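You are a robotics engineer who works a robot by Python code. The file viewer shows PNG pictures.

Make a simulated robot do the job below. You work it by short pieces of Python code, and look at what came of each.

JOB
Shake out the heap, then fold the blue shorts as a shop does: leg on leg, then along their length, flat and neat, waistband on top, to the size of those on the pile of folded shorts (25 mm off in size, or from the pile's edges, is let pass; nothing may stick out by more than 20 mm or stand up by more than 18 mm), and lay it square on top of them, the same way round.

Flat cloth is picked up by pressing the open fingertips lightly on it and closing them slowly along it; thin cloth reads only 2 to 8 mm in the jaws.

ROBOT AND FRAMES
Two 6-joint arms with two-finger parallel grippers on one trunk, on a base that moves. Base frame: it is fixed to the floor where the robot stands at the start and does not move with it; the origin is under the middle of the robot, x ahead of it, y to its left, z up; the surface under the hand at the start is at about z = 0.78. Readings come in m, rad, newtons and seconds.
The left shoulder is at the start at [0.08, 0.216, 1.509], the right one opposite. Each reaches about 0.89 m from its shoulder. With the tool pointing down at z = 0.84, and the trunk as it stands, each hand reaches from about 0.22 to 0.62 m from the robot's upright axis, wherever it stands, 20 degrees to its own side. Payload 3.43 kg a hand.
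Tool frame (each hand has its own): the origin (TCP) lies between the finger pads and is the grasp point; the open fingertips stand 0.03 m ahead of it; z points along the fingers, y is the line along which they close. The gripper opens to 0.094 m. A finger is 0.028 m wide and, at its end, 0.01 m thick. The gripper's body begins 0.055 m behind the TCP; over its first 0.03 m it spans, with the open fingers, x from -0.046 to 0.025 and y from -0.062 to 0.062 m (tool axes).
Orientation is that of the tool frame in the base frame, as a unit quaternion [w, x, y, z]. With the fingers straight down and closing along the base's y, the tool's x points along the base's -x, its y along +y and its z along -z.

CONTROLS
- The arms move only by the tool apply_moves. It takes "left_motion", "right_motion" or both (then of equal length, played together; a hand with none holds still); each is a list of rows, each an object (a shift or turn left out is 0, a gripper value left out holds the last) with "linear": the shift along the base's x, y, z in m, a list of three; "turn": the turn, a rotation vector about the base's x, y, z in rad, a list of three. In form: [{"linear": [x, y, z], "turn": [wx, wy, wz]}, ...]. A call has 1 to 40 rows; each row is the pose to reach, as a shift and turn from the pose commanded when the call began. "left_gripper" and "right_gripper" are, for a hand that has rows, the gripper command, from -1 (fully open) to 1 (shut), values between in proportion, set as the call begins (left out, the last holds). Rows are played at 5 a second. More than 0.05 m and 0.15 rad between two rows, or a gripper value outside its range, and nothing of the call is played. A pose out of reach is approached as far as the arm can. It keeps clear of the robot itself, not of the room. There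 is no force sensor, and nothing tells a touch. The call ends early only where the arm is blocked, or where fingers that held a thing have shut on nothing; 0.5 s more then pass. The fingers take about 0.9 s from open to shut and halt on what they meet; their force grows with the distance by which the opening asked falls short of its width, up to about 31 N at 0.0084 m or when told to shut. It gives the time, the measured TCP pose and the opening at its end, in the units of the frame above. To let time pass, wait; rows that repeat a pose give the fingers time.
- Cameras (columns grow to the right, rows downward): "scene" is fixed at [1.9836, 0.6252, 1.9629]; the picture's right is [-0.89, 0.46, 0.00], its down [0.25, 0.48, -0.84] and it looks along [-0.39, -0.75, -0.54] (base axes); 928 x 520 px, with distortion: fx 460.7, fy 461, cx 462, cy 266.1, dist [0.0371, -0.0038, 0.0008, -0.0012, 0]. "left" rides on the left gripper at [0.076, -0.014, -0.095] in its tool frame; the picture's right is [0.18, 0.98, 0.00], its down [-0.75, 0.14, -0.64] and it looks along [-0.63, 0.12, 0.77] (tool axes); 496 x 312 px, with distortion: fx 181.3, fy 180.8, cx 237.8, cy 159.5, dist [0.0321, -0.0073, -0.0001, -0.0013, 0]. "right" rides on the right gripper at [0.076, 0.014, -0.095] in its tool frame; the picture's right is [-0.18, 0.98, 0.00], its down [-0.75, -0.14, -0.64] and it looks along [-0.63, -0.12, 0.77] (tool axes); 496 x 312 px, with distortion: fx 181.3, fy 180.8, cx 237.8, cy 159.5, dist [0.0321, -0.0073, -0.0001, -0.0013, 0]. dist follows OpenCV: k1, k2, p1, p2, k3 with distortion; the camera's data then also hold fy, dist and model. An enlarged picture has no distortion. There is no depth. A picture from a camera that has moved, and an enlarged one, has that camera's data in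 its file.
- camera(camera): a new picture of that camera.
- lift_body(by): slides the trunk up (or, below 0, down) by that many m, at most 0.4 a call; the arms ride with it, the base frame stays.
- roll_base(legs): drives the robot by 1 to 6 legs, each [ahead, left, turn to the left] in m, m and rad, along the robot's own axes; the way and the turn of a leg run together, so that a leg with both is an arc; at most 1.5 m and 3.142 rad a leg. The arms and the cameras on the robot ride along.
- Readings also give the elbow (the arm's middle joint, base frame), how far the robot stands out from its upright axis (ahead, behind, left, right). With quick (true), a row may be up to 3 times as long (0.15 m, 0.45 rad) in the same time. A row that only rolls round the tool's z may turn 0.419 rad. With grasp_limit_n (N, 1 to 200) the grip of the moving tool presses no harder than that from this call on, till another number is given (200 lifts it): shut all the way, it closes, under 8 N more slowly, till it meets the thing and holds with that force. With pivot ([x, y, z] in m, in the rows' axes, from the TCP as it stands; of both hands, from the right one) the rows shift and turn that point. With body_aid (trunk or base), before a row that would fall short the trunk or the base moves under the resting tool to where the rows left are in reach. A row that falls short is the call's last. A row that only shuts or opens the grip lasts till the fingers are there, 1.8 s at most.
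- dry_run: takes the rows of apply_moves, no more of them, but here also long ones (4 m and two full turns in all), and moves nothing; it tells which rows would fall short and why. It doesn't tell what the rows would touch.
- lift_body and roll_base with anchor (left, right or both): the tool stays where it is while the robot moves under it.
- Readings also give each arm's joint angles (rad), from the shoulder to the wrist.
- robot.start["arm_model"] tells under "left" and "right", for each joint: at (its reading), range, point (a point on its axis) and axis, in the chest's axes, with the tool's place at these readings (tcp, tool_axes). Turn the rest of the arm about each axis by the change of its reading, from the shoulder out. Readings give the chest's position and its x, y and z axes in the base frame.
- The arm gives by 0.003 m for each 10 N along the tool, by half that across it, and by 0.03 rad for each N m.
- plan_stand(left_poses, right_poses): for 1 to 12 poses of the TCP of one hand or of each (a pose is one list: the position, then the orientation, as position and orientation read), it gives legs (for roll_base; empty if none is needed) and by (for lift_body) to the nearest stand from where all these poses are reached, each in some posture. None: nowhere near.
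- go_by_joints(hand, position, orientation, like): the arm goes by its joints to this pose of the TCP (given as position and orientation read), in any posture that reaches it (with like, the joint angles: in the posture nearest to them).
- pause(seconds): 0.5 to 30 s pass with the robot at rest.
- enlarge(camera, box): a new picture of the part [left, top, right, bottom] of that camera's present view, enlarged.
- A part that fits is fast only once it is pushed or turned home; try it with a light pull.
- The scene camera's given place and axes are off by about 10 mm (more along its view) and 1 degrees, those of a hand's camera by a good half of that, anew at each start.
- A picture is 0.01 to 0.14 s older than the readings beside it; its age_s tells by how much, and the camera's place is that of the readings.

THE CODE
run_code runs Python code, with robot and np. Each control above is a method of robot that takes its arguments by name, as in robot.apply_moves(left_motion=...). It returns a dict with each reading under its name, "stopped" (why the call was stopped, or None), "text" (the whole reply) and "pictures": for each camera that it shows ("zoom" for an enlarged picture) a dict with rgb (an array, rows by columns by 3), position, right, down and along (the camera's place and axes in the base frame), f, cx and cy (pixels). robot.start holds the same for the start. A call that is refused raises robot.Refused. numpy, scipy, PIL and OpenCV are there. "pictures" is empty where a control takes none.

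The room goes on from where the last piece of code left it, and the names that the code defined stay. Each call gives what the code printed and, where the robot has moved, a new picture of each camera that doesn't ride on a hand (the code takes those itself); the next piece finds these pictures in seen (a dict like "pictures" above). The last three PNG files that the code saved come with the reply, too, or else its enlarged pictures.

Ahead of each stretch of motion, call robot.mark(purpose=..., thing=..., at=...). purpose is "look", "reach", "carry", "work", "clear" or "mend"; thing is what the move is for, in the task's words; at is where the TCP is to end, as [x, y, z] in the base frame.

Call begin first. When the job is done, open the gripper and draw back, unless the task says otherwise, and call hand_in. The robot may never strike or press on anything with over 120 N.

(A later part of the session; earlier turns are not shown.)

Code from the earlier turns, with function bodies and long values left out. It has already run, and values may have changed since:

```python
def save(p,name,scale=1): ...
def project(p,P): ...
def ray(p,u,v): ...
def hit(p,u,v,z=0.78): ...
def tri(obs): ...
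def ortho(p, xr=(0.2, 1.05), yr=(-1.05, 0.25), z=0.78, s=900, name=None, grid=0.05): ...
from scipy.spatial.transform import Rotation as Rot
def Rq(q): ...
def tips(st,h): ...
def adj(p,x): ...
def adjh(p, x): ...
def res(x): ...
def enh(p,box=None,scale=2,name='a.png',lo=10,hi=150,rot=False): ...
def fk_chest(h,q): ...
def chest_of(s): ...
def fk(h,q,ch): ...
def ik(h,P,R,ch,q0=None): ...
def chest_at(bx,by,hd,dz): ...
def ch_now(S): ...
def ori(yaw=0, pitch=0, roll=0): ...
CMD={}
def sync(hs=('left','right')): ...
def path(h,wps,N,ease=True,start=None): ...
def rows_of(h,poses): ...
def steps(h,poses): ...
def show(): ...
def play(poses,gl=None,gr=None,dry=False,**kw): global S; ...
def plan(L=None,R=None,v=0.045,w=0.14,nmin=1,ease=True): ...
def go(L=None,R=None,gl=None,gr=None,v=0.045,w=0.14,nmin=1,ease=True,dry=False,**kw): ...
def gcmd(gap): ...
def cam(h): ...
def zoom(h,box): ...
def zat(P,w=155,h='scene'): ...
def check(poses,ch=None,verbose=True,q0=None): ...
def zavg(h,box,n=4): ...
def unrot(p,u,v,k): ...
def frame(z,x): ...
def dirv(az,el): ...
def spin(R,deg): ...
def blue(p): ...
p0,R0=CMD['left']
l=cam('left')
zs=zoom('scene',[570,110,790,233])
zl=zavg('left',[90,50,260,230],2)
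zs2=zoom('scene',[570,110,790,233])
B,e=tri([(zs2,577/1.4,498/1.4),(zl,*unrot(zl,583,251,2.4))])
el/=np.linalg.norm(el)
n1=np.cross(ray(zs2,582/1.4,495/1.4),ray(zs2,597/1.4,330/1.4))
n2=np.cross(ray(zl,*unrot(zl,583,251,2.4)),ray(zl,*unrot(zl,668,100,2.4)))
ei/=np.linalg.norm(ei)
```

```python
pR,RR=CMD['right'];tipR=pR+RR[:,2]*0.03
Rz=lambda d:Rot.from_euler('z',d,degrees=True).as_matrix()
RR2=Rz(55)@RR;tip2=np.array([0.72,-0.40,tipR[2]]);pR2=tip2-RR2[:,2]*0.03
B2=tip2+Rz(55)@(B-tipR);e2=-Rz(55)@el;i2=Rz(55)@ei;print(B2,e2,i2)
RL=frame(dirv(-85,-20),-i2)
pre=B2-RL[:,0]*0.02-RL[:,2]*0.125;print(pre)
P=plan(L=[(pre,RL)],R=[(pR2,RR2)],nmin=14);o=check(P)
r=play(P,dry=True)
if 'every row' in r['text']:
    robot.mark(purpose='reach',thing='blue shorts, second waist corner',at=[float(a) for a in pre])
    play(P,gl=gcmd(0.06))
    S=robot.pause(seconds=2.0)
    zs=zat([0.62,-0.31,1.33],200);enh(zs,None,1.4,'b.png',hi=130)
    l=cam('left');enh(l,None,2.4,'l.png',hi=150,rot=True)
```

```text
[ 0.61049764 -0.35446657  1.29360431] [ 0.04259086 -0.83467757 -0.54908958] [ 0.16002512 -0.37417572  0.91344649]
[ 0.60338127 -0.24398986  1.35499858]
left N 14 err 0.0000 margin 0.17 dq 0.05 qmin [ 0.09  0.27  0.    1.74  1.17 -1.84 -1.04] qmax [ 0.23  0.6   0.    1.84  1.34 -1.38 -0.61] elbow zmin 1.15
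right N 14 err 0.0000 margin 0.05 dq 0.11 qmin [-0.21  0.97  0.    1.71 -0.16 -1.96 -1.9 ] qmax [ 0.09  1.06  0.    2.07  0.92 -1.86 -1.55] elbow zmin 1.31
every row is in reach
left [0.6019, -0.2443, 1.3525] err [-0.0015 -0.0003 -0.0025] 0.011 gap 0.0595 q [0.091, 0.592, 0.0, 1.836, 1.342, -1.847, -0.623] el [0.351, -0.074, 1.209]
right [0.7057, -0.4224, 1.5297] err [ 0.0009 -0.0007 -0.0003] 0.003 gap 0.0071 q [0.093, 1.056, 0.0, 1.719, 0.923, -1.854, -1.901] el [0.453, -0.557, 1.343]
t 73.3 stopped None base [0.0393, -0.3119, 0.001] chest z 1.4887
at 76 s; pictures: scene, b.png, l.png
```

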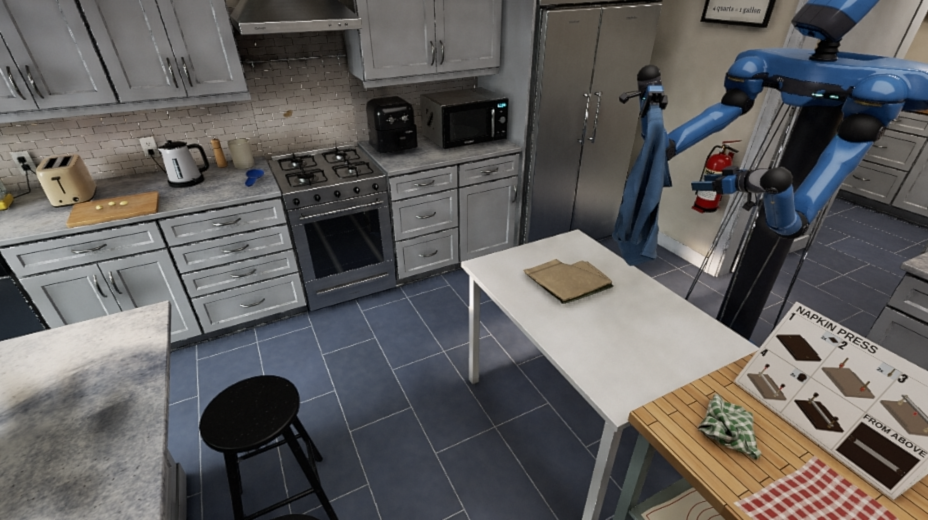

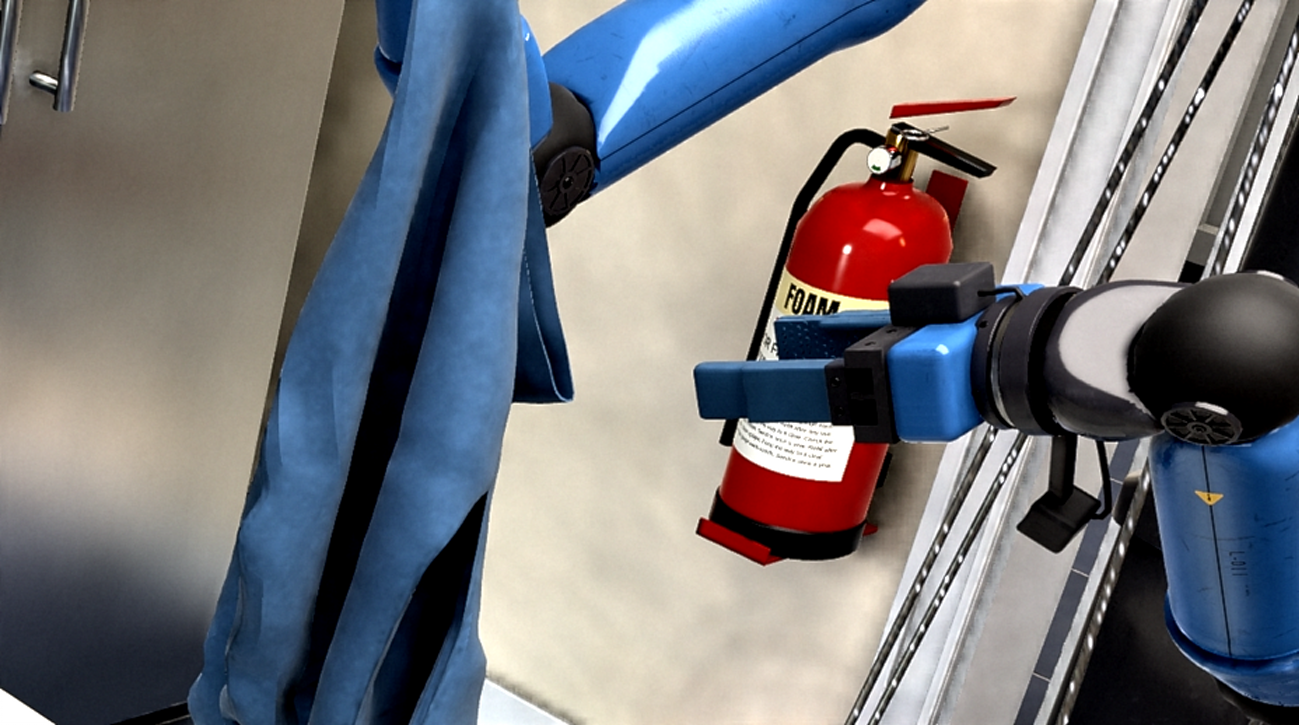

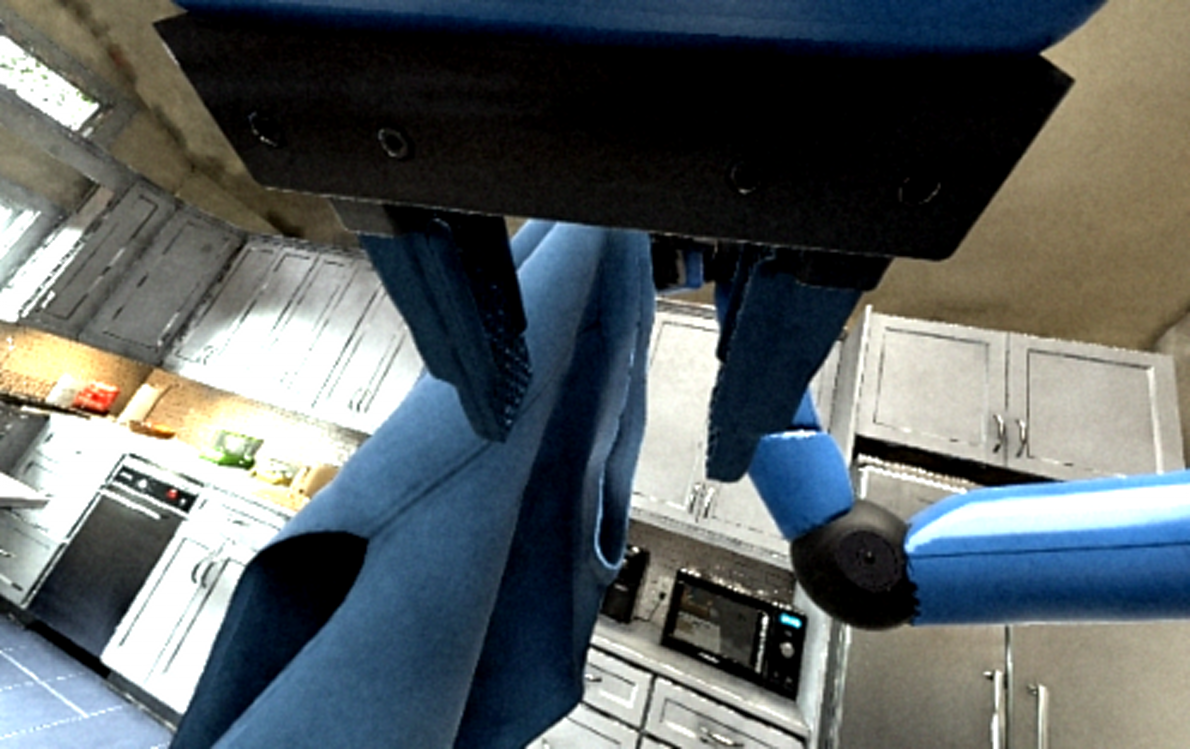

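```python
print(tri([(zs,572/1.4,401/1.4),(l,*unrot(l,611,572,2.4))]))
for i in range(2): l=cam('left')
zs=zat([0.62,-0.31,1.33],200);enh(zs,None,1.4,'b.png',hi=130)
l=cam('left');enh(l,None,2.4,'l.png',hi=150,rot=True)
```

```text
(array([ 0.60872194, -0.36160071,  1.28932422]), [np.float64(0.00022329091847707964), np.float64(0.00022329091847663225)])
at 76 s; pictures: b.png, l.png
```

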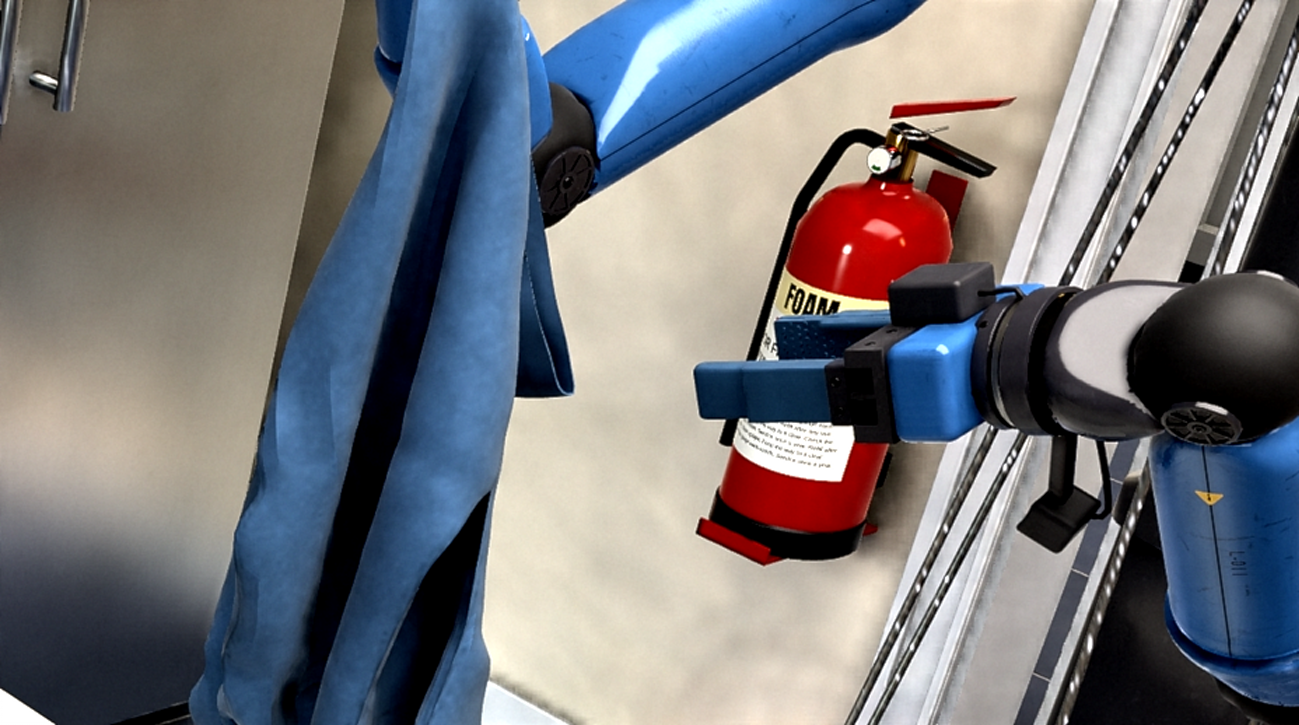

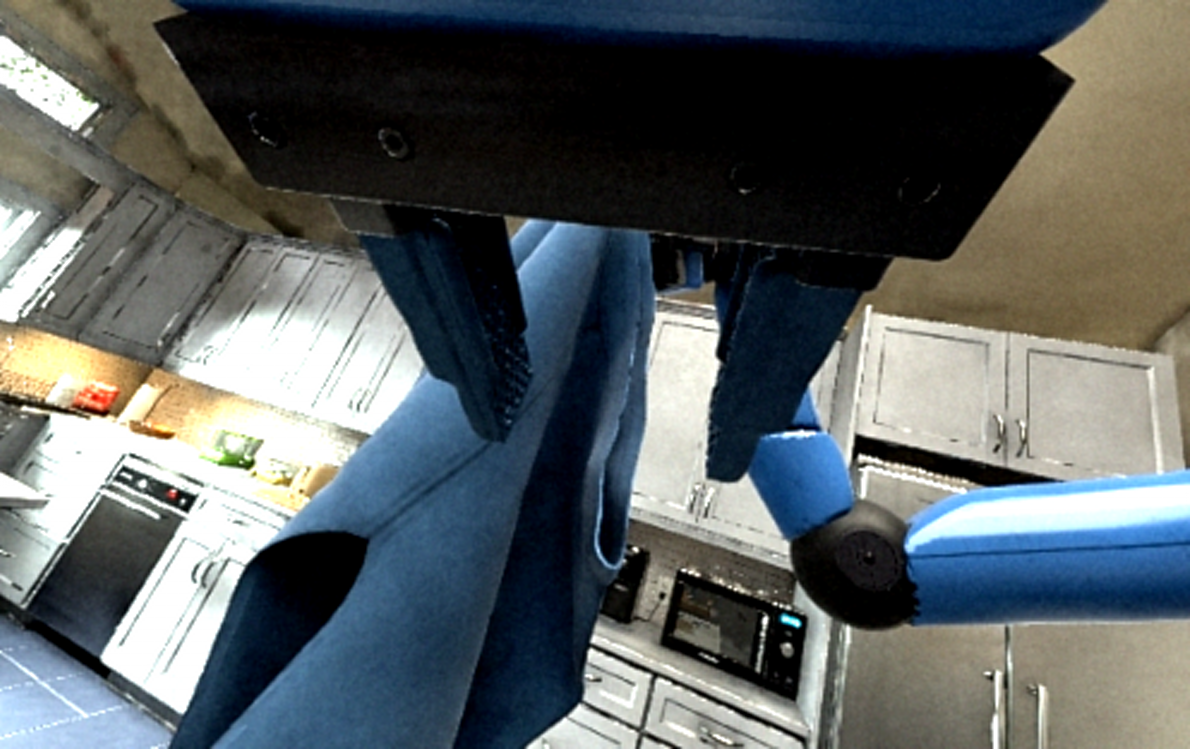

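```python
B,e=tri([(zs,572/1.4,395/1.4),(l,*unrot(l,611,572,2.4))]);print(B,e)
T=B+RL@np.array([-0.019,0,0.0])+np.array([0.0015,0,0.0025])
P=plan(L=[(T-RL[:,2]*0.05,RL),(T,RL)],v=0.03);check(P)
robot.mark(purpose='reach',thing='blue shorts, second waist corner',at=[float(a) for a in T])
play(P)
zs=zat([0.62,-0.33,1.31],155);enh(zs,None,1.4,'b.png',hi=130)
l=cam('left');enh(l,[100,0,400,220],4,'l.png',hi=130)
```

```text
[ 0.60838684 -0.3629077   1.29064016] [np.float64(0.0013287202138529998), np.float64(0.001328720213852959)]
left N 6 err 0.0000 margin 0.19 dq 0.05 qmin [-0.17  0.55  0.    1.74  1.14 -1.81 -0.68] qmax [ 0.06  0.59  0.    1.83  1.32 -1.62 -0.62] elbow zmin 1.20
left [0.6111, -0.3691, 1.3085] err [-0.0018  0.     -0.0023] 0.01 gap 0.0595 q [-0.173, 0.546, 0.0, 1.745, 1.143, -1.627, -0.693] el [0.336, -0.133, 1.198]
right [0.705, -0.4219, 1.5297] err [ 0.0002 -0.0002 -0.0003] 0.002 gap 0.0071 q [0.093, 1.056, 0.0, 1.721, 0.922, -1.855, -1.901] el [0.453, -0.557, 1.343]
t 78.1 stopped None base [0.0393, -0.3118, 0.003] chest z 1.4887
at 78 s; pictures: scene, b.png, l.png
```

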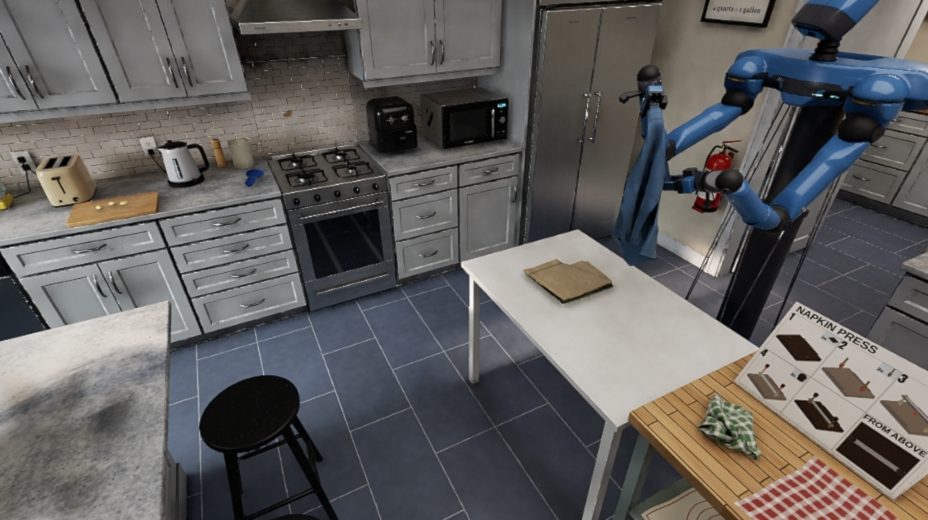

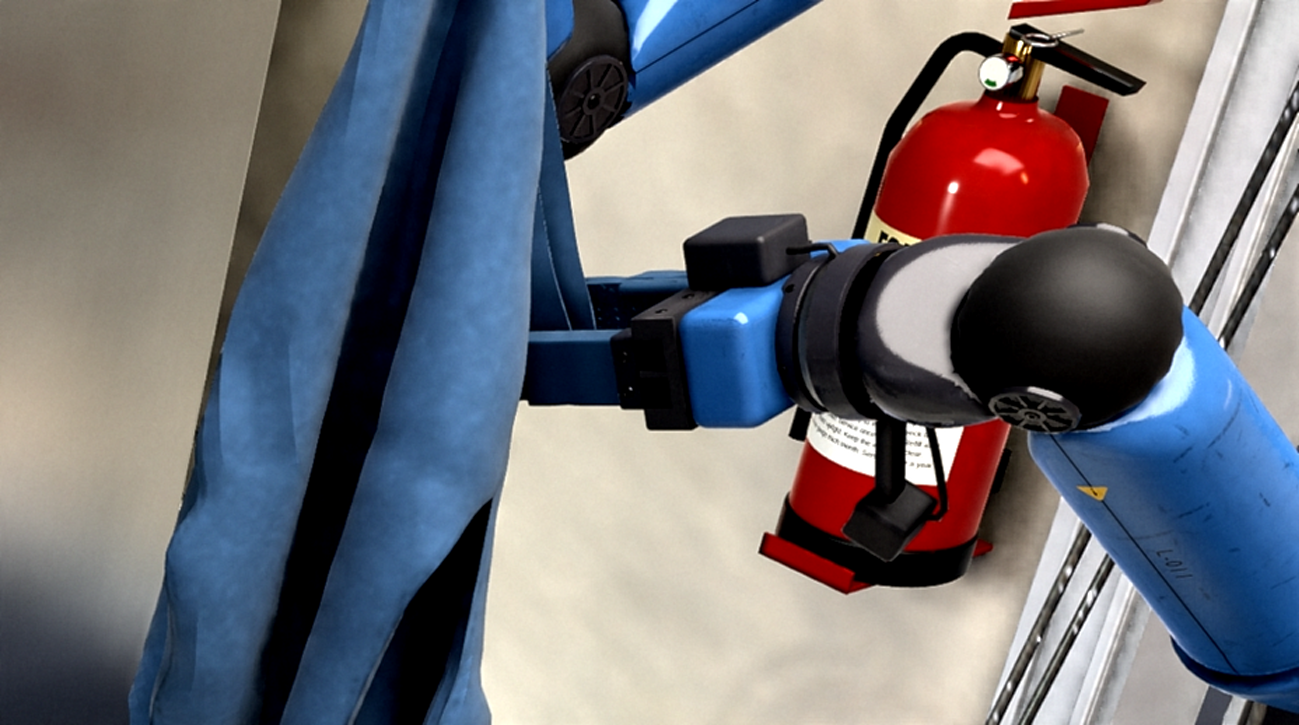

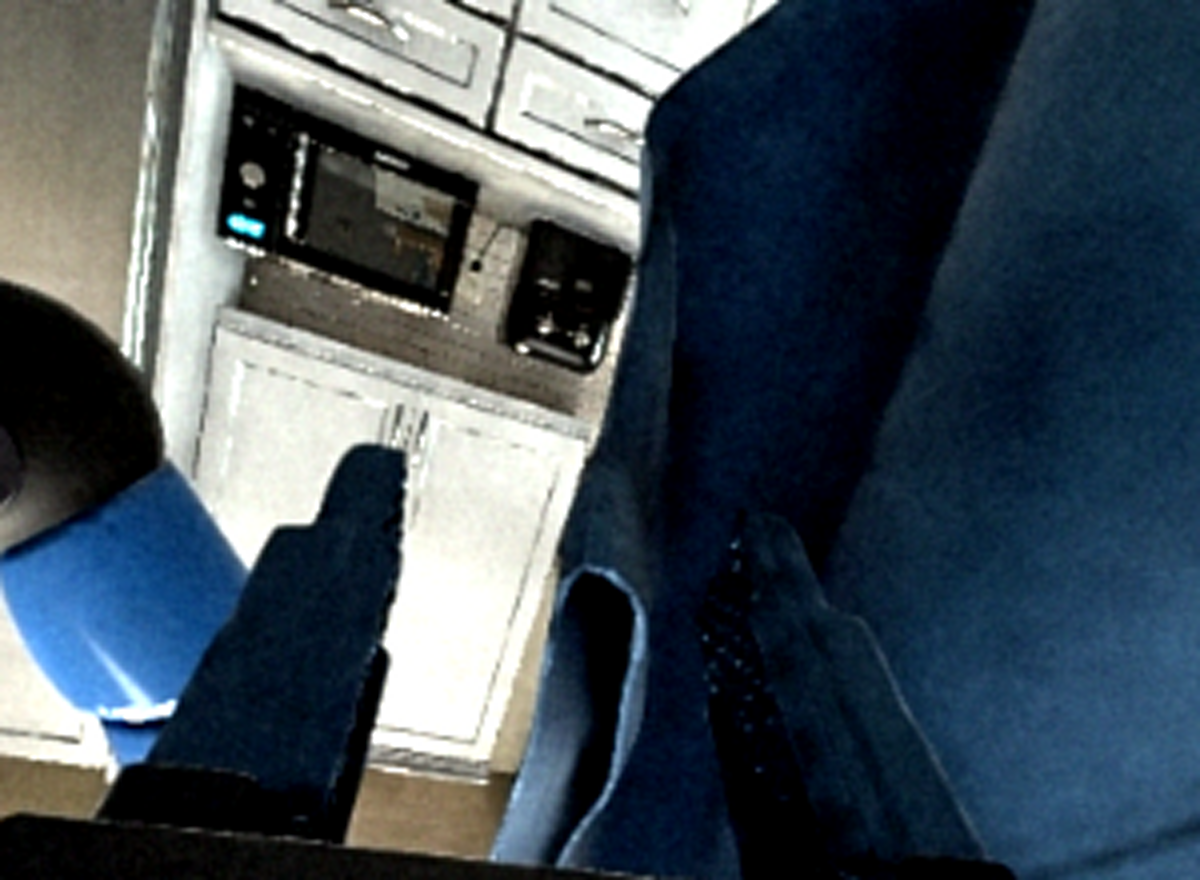

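```python
go(L=[(CMD['left'][0],None)],gl=1,nmin=1)
def tipw(tip,R,t=None):
    w=(np.array(tip,float)-R[:,2]*0.03,R)
    return w+((t,) if t is not None else ())
Lw=[tipw([0.64,-0.30,1.30],frame(dirv(-55,-25),[0,0.1,-1]),1),tipw([0.68,-0.21,1.35],frame(dirv(-25,-30),[0,0.8,-0.8]),2),tipw([0.70,-0.15,1.40],frame(dirv(0,-35),[0,1,0]),3)]
Rw=[tipw([0.72,-0.42,1.50],frame(dirv(30,-28),[0,-0.5,-1]),1),tipw([0.71,-0.44,1.46],frame(dirv(10,-30),[0,0.5,-1]),2),tipw([0.70,-0.45,1.40],frame(dirv(0,-35),[0,1,0]),3)]
P=plan(L=Lw,R=Rw,nmin=20);o=check(P)
print('hand dist',np.round([np.linalg.norm(a[0]+a[1][:,2]*0.03-b[0]-b[1][:,2]*0.03) for a,b in zip(P['left'],P['right'])],2))
r=play(P,dry=True)
if 'every row' in r['text'] and S['left_finger_gap']>0.003:
    robot.mark(purpose='work',thing='blue shorts: spread the waistband',at=[float(a) for a in Lw[-1][0]])
    play(P)
    zs=zat([0.70,-0.30,1.2],380);enh(zs,None,1.4,'b.png',hi=150)
```

```text
left [0.6113, -0.369, 1.3086] err [-0.0016  0.0001 -0.0022] 0.011 gap 0.0071 q [-0.173, 0.546, 0.0, 1.745, 1.145, -1.628, -0.691] el [0.336, -0.133, 1.199]
right [0.7051, -0.4223, 1.5296] err [ 0.0003 -0.0006 -0.0004] 0.002 gap 0.0071 q [0.093, 1.056, 0.0, 1.721, 0.922, -1.855, -1.901] el [0.453, -0.557, 1.343]
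t 79.3 stopped None base [0.0393, -0.3118, 0.001] chest z 1.4887
left N 36 err 0.0000 margin 0.11 dq 0.06 qmin [-0.16  0.41  0.    1.77 -0.12 -1.9  -1.53] qmax [-0.06  0.72  0.    2.19  1.13 -1.56 -0.55] elbow zmin 1.17
right N 36 err 0.0000 margin 0.11 dq 0.13 qmin [-0.2   0.73  0.    1.73 -0.17 -1.9  -1.84] qmax [ 0.09  1.05  0.    2.13  0.91 -1.8   1.63] elbow zmin 1.24
hand dist [0.24 0.24 0.24 0.24 0.24 0.24 0.24 0.24 0.24 0.24 0.24 0.24 0.25 0.25
 0.25 0.25 0.25 0.25 0.25 0.25 0.25 0.25 0.26 0.26 0.26 0.27 0.27 0.27
 0.28 0.28 0.29 0.29 0.29 0.3  0.3  0.3 ]
right hand would fall short: row 29, 30, 31, 32, 33, 34, 35, 36 (row 29: joint 5 at its end (1 is at the shoulder); short by 0.003 m and 2.618 rad; another posture of the arm reaches the last pose; with body_aid the robot looks for a place from which the rows are in reach)
at 80 s; pictures: scene
```

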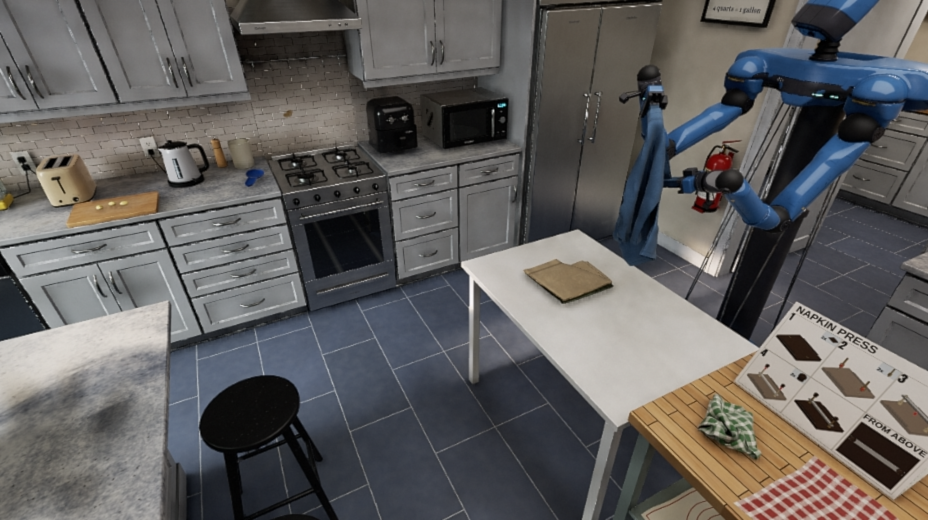

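```python
def rows_of(h,poses):
    p0,R0=CMD[h];out=[];prev=np.zeros(3)
    for p,R in poses:
        v=Rot.from_matrix(R@R0.T).as_rotvec();n=np.linalg.norm(v)
        if n>2:
            v2=v*(n-2*np.pi)/n
            if np.linalg.norm(v2-prev)<np.linalg.norm(v-prev): v=v2
        prev=v;out.append({'linear':[float(a) for a in p-p0],'turn':[float(a) for a in v]})
    return out
rw=rows_of('right',P['right']);print(np.round([np.linalg.norm(np.array(a['turn'])-b['turn']) for a,b in zip(rw,rw[1:])],3))
r=play(P,dry=True)
if 'every row' in r['text']:
    robot.mark(purpose='work',thing='blue shorts: spread the waistband',at=[float(a) for a in Lw[-1][0]])
    play(P)
    zs=zat([0.70,-0.30,1.2],380);enh(zs,None,1.4,'b.png',hi=150)
```

```text
[0.073 0.082 0.09  0.098 0.105 0.111 0.117 0.123 0.128 0.132 0.136 0.139
 0.119 0.118 0.12  0.121 0.121 0.121 0.121 0.12  0.119 0.117 0.116 0.114
 0.111 0.108 0.104 0.1   0.095 0.09  0.085 0.079 0.072 0.065 0.057]
every row is in reach
left [0.6736, -0.1645, 1.4162] err [-0.0018 -0.0145 -0.001 ] 0.029 gap 0.0062 q [-0.168, 0.723, 0.0, 2.135, -0.119, -1.909, -1.529] el [0.383, -0.14, 1.242]
right [0.6749, -0.4347, 1.4165] err [-0.0005  0.0153 -0.0007] 0.046 gap 0.0065 q [-0.222, 0.726, 0.0, 2.121, -0.171, -1.897, 1.606] el [0.382, -0.467, 1.243]
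t 87.8 stopped None base [0.0393, -0.3118, 0.003] chest z 1.4887
at 89 s; pictures: scene, b.png
```

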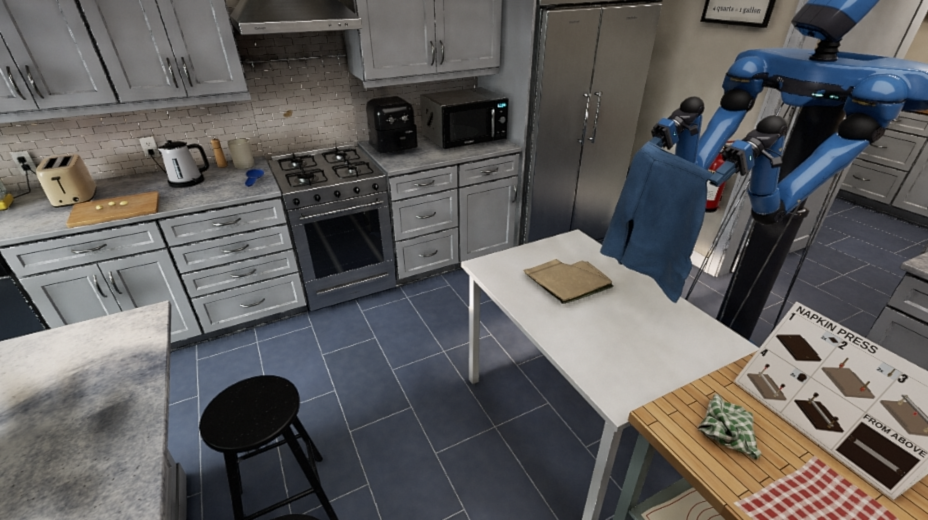

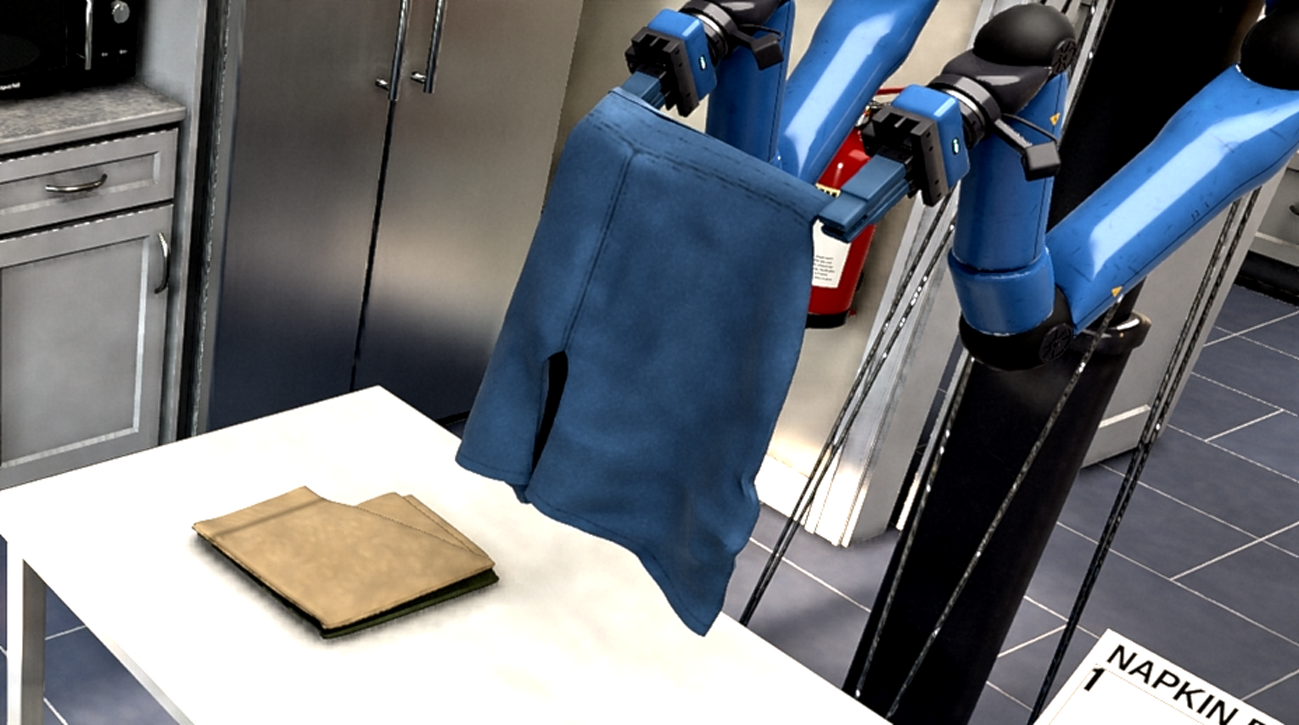

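```python
robot.mark(purpose='mend',thing='blue shorts: ease the pull on the waistband',at=[0.675,-0.172,1.417])
go(L=[(CMD['left'][0]+[0,-0.022,0],None)],R=[(CMD['right'][0]+[0,0.022,0],None)],nmin=2)
zs=zat([0.70,-0.36,1.37],155);enh(zs,None,1.4,'b.png',hi=130)
rr=zavg('right',[100,0,496,250],3);enh(rr,None,2.4,'r.png',lo=0,hi=110)
l=cam('left');enh(l,None,2.4,'l.png',hi=130)
```

```text
left [0.674, -0.1741, 1.4152] err [-0.0014 -0.0021 -0.002 ] 0.014 gap 0.0062 q [-0.201, 0.724, 0.0, 2.124, -0.169, -1.906, -1.517] el [0.382, -0.149, 1.242]
right [0.6755, -0.4266, 1.4174] err [0.0001 0.0014 0.0002] 0.005 gap 0.0068 q [-0.25, 0.73, 0.0, 2.11, -0.211, -1.888, 1.649] el [0.381, -0.46, 1.243]
t 89.9 stopped None base [0.0393, -0.3119, 0.001] chest z 1.4887
at 92 s; pictures: scene, b.png, r.png, l.png
```

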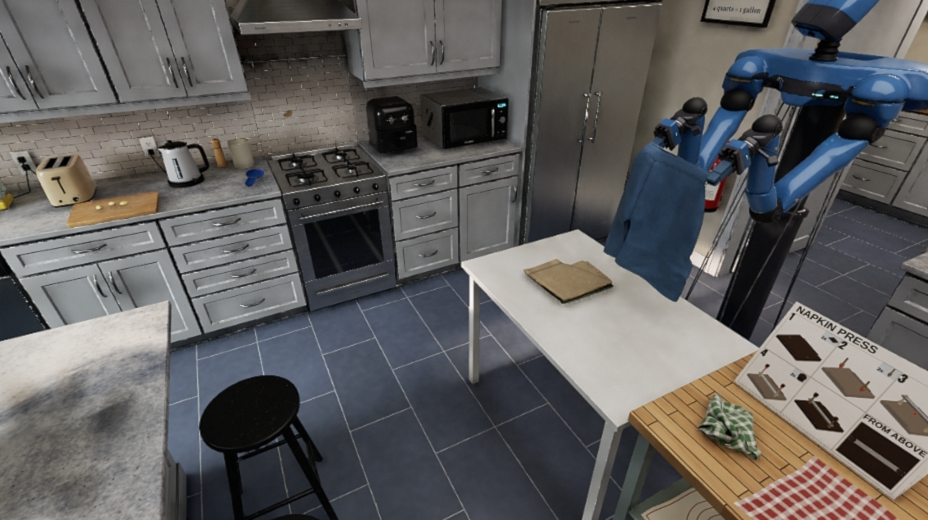

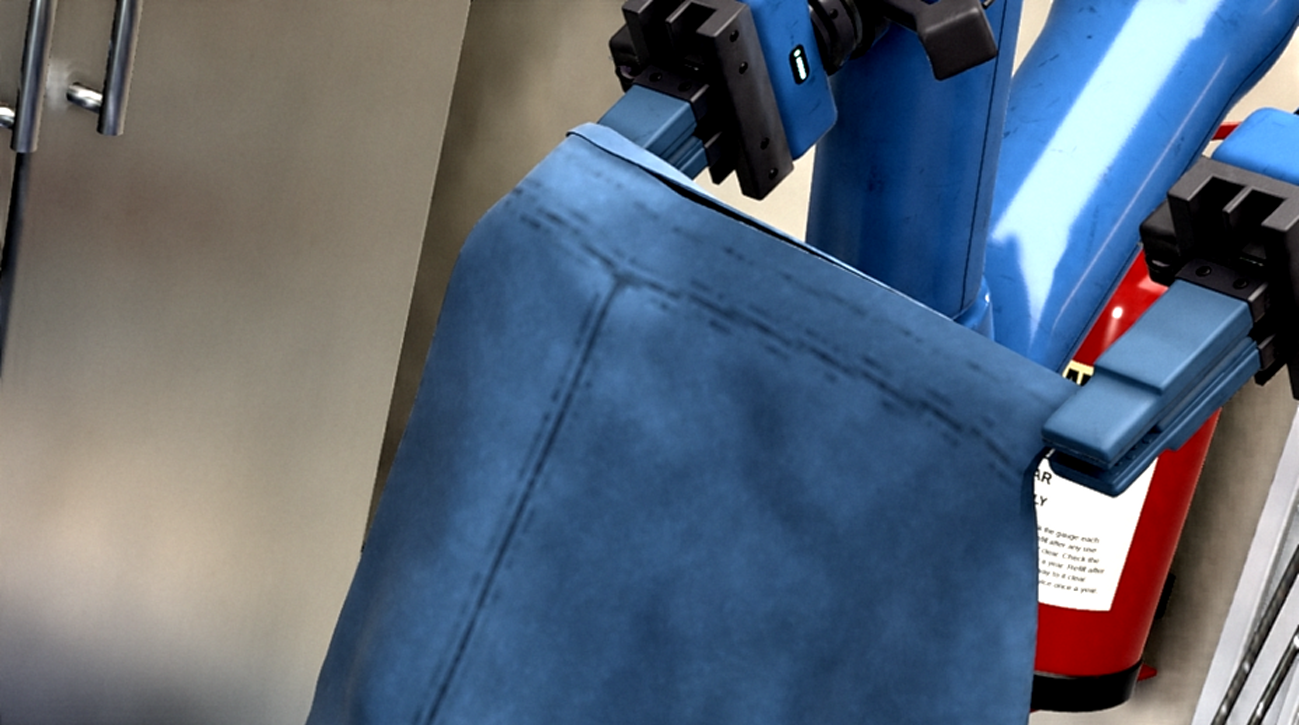

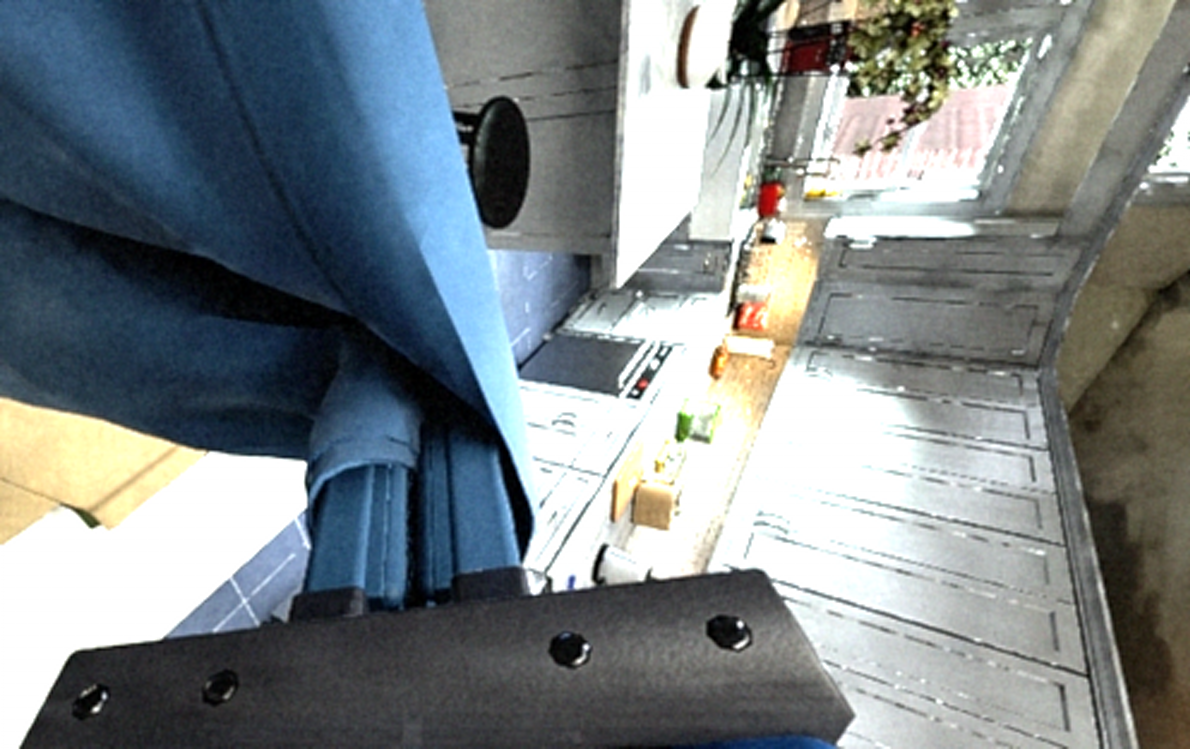

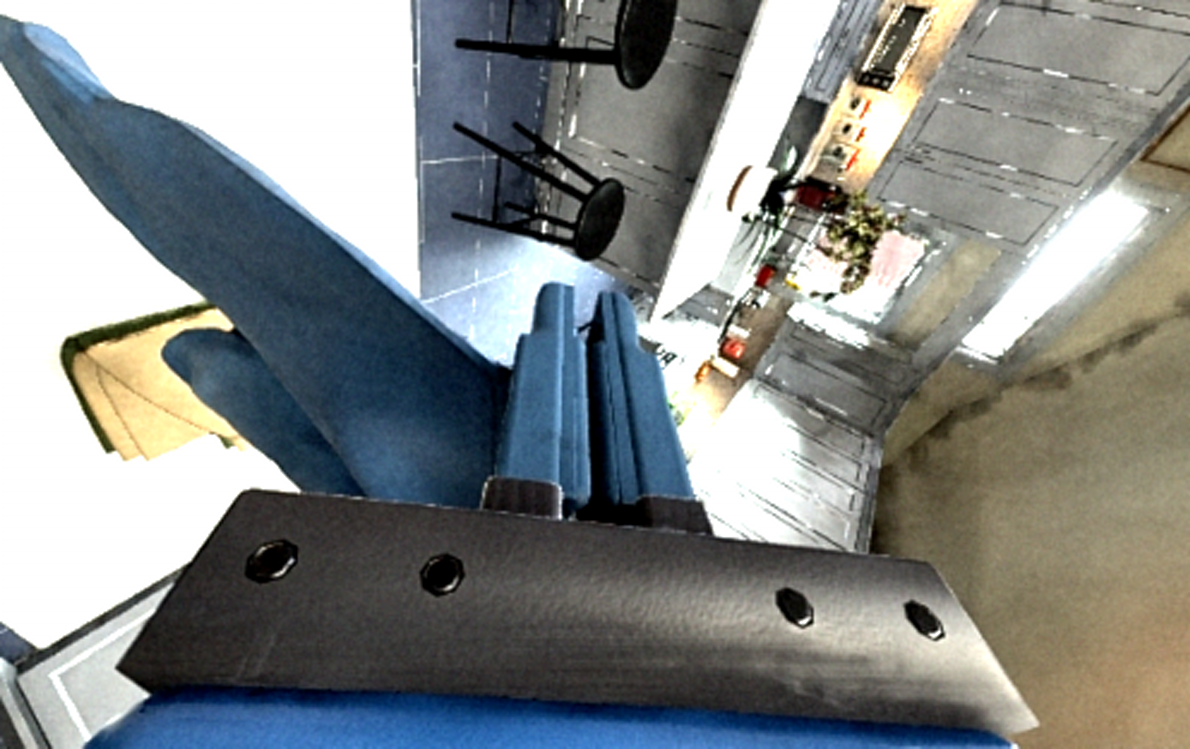

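```python
Lw=[tipw([0.71,-0.20,1.49],frame(dirv(-10,-25),[0,1,0]))]
Rw=[tipw([0.69,-0.385,1.37],frame(dirv(12,-32),[0,1,0]))]
P=plan(L=Lw,R=Rw,nmin=5);o=check(P)
print('hand dist',np.round([np.linalg.norm(a[0]+a[1][:,2]*0.03-b[0]-b[1][:,2]*0.03) for a,b in zip(P['left'],P['right'])],2))
robot.mark(purpose='mend',thing='blue shorts: unwind the waistband from the right fingers',at=[0.60,-0.47,1.25])
play(P)
p0,R0=CMD['right']
P={'right':[(p0,R0)]+path('right',[(p0-R0[:,2]*0.08+[0,-0.01,0],R0)],5)};check(P)
play(P,gr=gcmd(0.022))
zs=zat([0.70,-0.30,1.25],380);enh(zs,None,1.4,'b.png',hi=150)
rr=cam('right');enh(rr,None,2.4,'r.png',lo=0,hi=130)
```

```text
left N 5 err 0.0000 margin 0.12 dq 0.04 qmin [-0.19  0.75  0.    2.12 -0.14 -1.89 -1.51] qmax [-0.17  0.87  0.    2.13  0.   -1.85 -1.5 ] elbow zmin 1.25
right N 5 err 0.0000 margin 0.14 dq 0.04 qmin [-0.26  0.61  0.    2.11 -0.19 -1.87  1.66] qmax [-0.25  0.72  0.    2.16 -0.05 -1.76  1.7 ] elbow zmin 1.21
hand dist [0.25 0.23 0.22 0.22 0.22]
left [0.682, -0.1958, 1.5006] err [-0.0012 -0.0005 -0.0021] 0.012 gap 0.0062 q [-0.182, 0.864, 0.0, 2.121, -0.009, -1.859, -1.501] el [0.414, -0.149, 1.282]
right [0.6647, -0.3896, 1.3865] err [-0.0004  0.0007  0.0006] 0.004 gap 0.0071 q [-0.262, 0.611, 0.0, 2.162, -0.045, -1.763, 1.702] el [0.35, -0.465, 1.213]
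t 93.5 stopped None base [0.0393, -0.3118, 0.001] chest z 1.4887
right N 6 err 0.0041 margin 0.00 dq 0.07 qmin [-0.26  0.61  0.    2.16 -0.05 -2.01  1.69] qmax [-0.24  0.65  0.    2.39 -0.03 -1.76  1.7 ] elbow zmin 1.21
left [0.6818, -0.1959, 1.5005] err [-0.0014 -0.0006 -0.0022] 0.012 gap 0.0062 q [-0.182, 0.862, 0.0, 2.122, -0.009, -1.859, -1.501] el [0.414, -0.149, 1.281]
right [0.6032, -0.4132, 1.4251] err [ 0.0044  0.0012 -0.0032] 0.01 gap 0.0217 q [-0.241, 0.646, 0.0, 2.382, -0.03, -2.007, 1.686] el [0.361, -0.467, 1.222]
t 95.9 stopped None base [0.0393, -0.3118, 0.003] chest z 1.4887
at 98 s; pictures: scene, b.png, r.png
```

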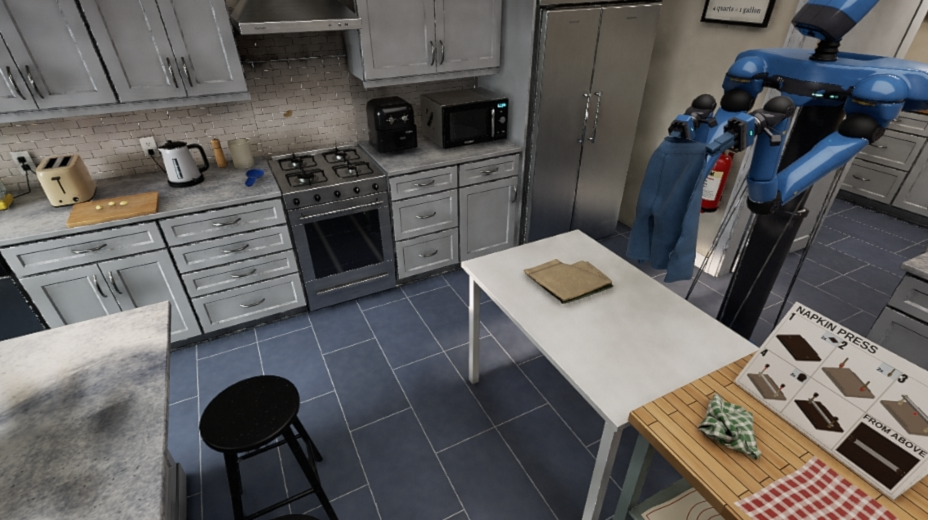

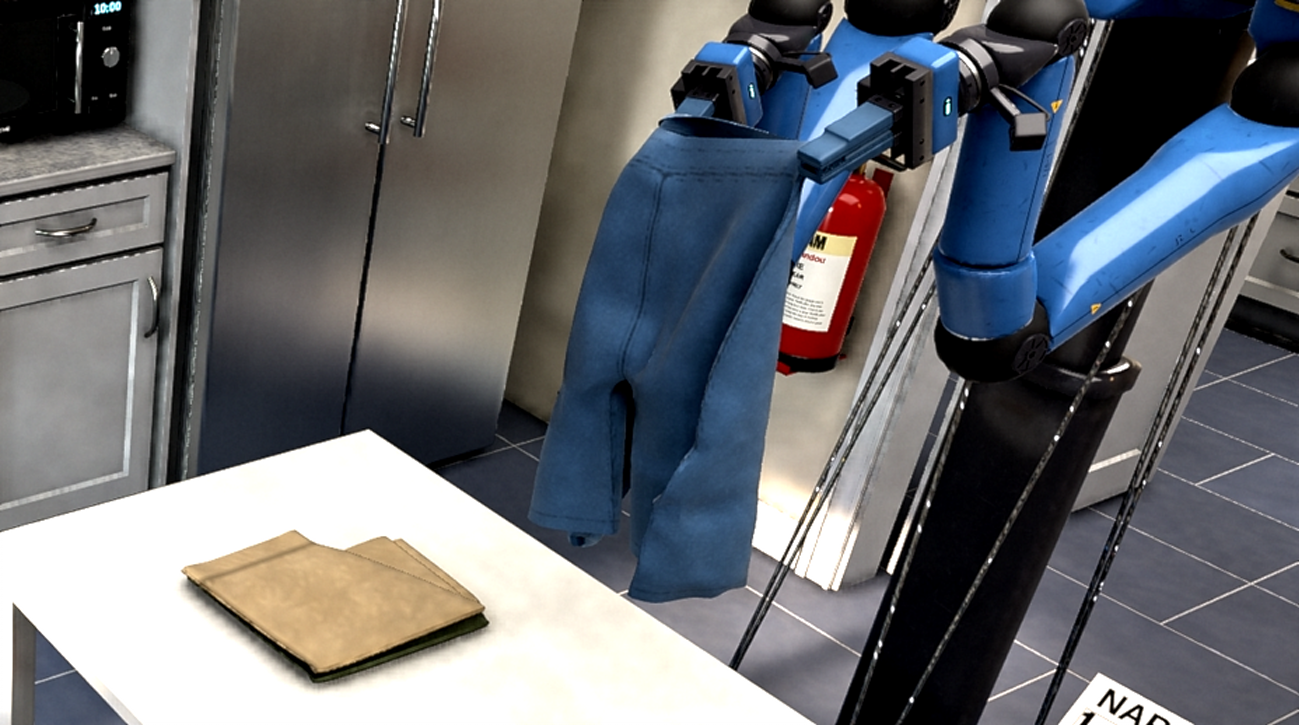

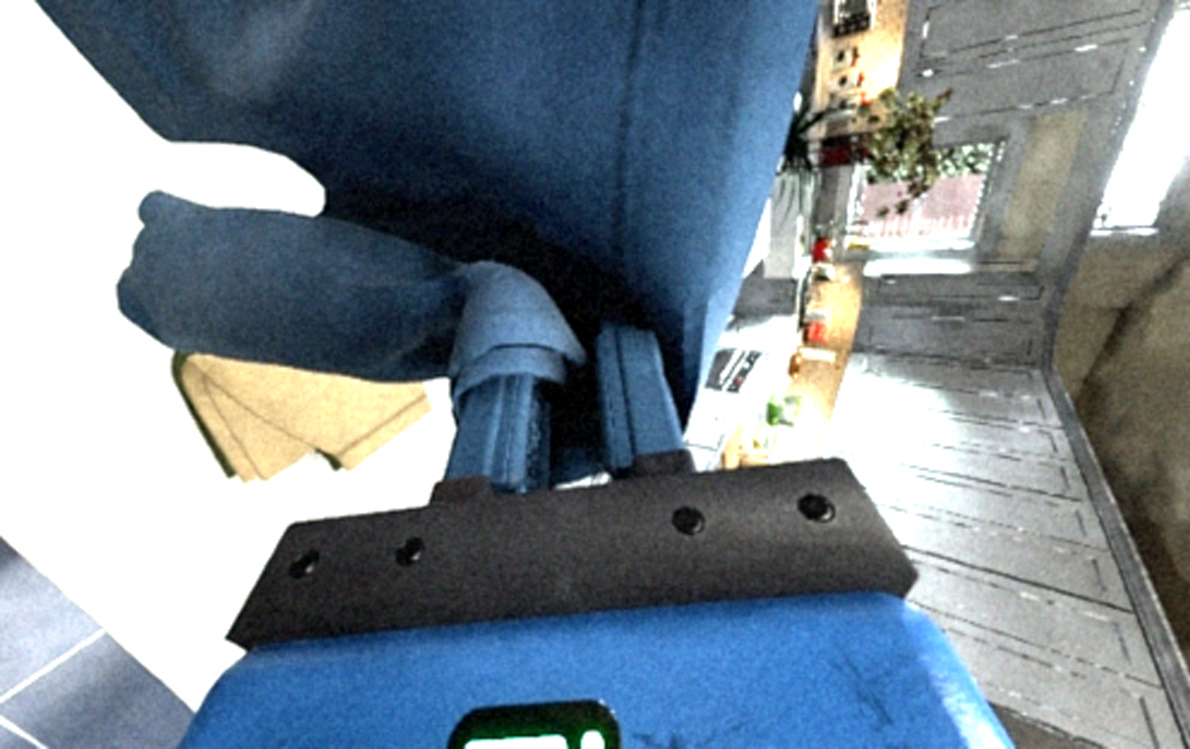

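```python
sync(['right'])
Rn=spin(frame(dirv(45,-50),dirv(135,0)),-50)
Rw=[tipw([0.63,-0.42,1.36],spin(frame(dirv(30,-42),dirv(120,0)),-30)),tipw([0.63,-0.44,1.29],Rn)]
P=plan(R=Rw,nmin=8);o=check(P);print(np.round(Rn,2))
r=play(P,dry=True)
if 'every row' in r['text']:
    play(P)
    zs=zat([0.70,-0.30,1.25],380);enh(zs,None,1.4,'b.png',hi=150)
    rr=cam('right');enh(rr,None,2.4,'r.png',lo=0,hi=130)
```

```text
right N 14 err 0.0133 margin 0.00 dq 0.13 qmin [-0.22  0.54  0.    2.11  0.01 -2.01  0.29] qmax [ 0.06  0.65  0.    2.37  0.59 -2.01  1.64] elbow zmin 1.19
[[-0.87 -0.19  0.45]
 [ 0.04  0.89  0.45]
 [-0.49  0.41 -0.77]]
right hand would fall short: row 4, 5, 6, 7, 8, 9, 10, 11, 12, 13, 14 (row 4: joint 5 at its end (1 is at the shoulder); short by 0.004 m and 0.105 rad; no clear posture reaches the last pose from here; it does with the base -0.071 m ahead and 0.071 to the left; it does with the tool turned by [0.227, -0.017, 0.122] rad about the base axes; with body_aid the robot looks for a place from which the rows are in reach)
at 101 s; pictures: scene
```

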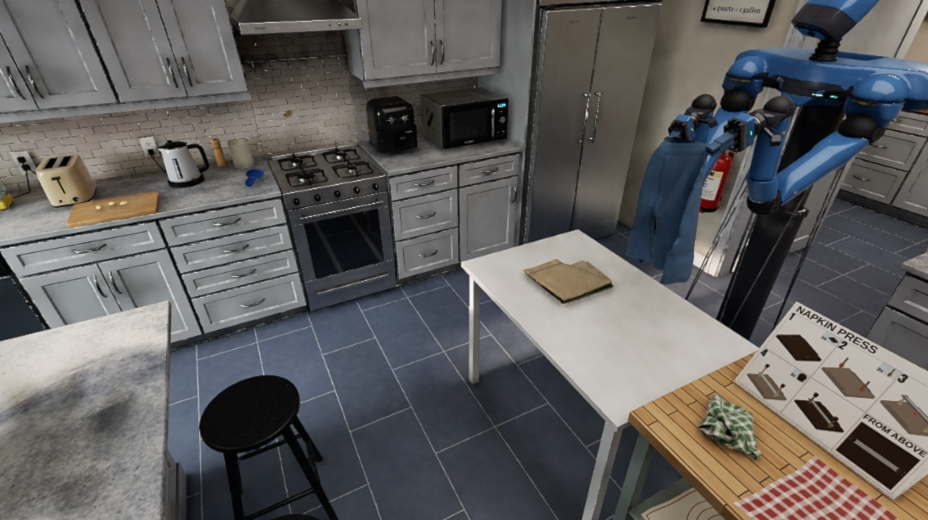

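```python
Rn=spin(frame(dirv(55,-28),dirv(145,0)),-40)
Rw=[tipw([0.64,-0.42,1.36],spin(frame(dirv(35,-29),dirv(125,0)),-25)),tipw([0.63,-0.45,1.30],Rn)]
P=plan(R=Rw,nmin=8);o=check(P)
r=play(P,dry=True)
if 'every row' in r['text']:
    play(P)
    zs=zat([0.70,-0.30,1.25],380);enh(zs,None,1.4,'b.png',hi=150)
    rr=cam('right');enh(rr,None,2.4,'r.png',lo=0,hi=130)
```

```text
right N 12 err 0.0000 margin 0.03 dq 0.15 qmin [-0.22  0.44  0.    2.08  0.02 -1.98  0.29] qmax [ 0.24  0.64  0.    2.38  0.99 -1.74  1.63] elbow zmin 1.17
every row is in reach
left [0.6821, -0.1962, 1.5] err [-0.0011 -0.0009 -0.0027] 0.012 gap 0.0062 q [-0.182, 0.862, 0.0, 2.122, -0.009, -1.857, -1.503] el [0.414, -0.149, 1.281]
right [0.6139, -0.4717, 1.3146] err [-0.0009 -0.      0.0005] 0.006 gap 0.022 q [0.236, 0.426, 0.0, 2.094, 0.988, -1.758, 0.288] el [0.299, -0.569, 1.174]
t 105.0 stopped None base [0.0393, -0.3119, 0.001] chest z 1.4888
at 107 s; pictures: scene, b.png, r.png
```

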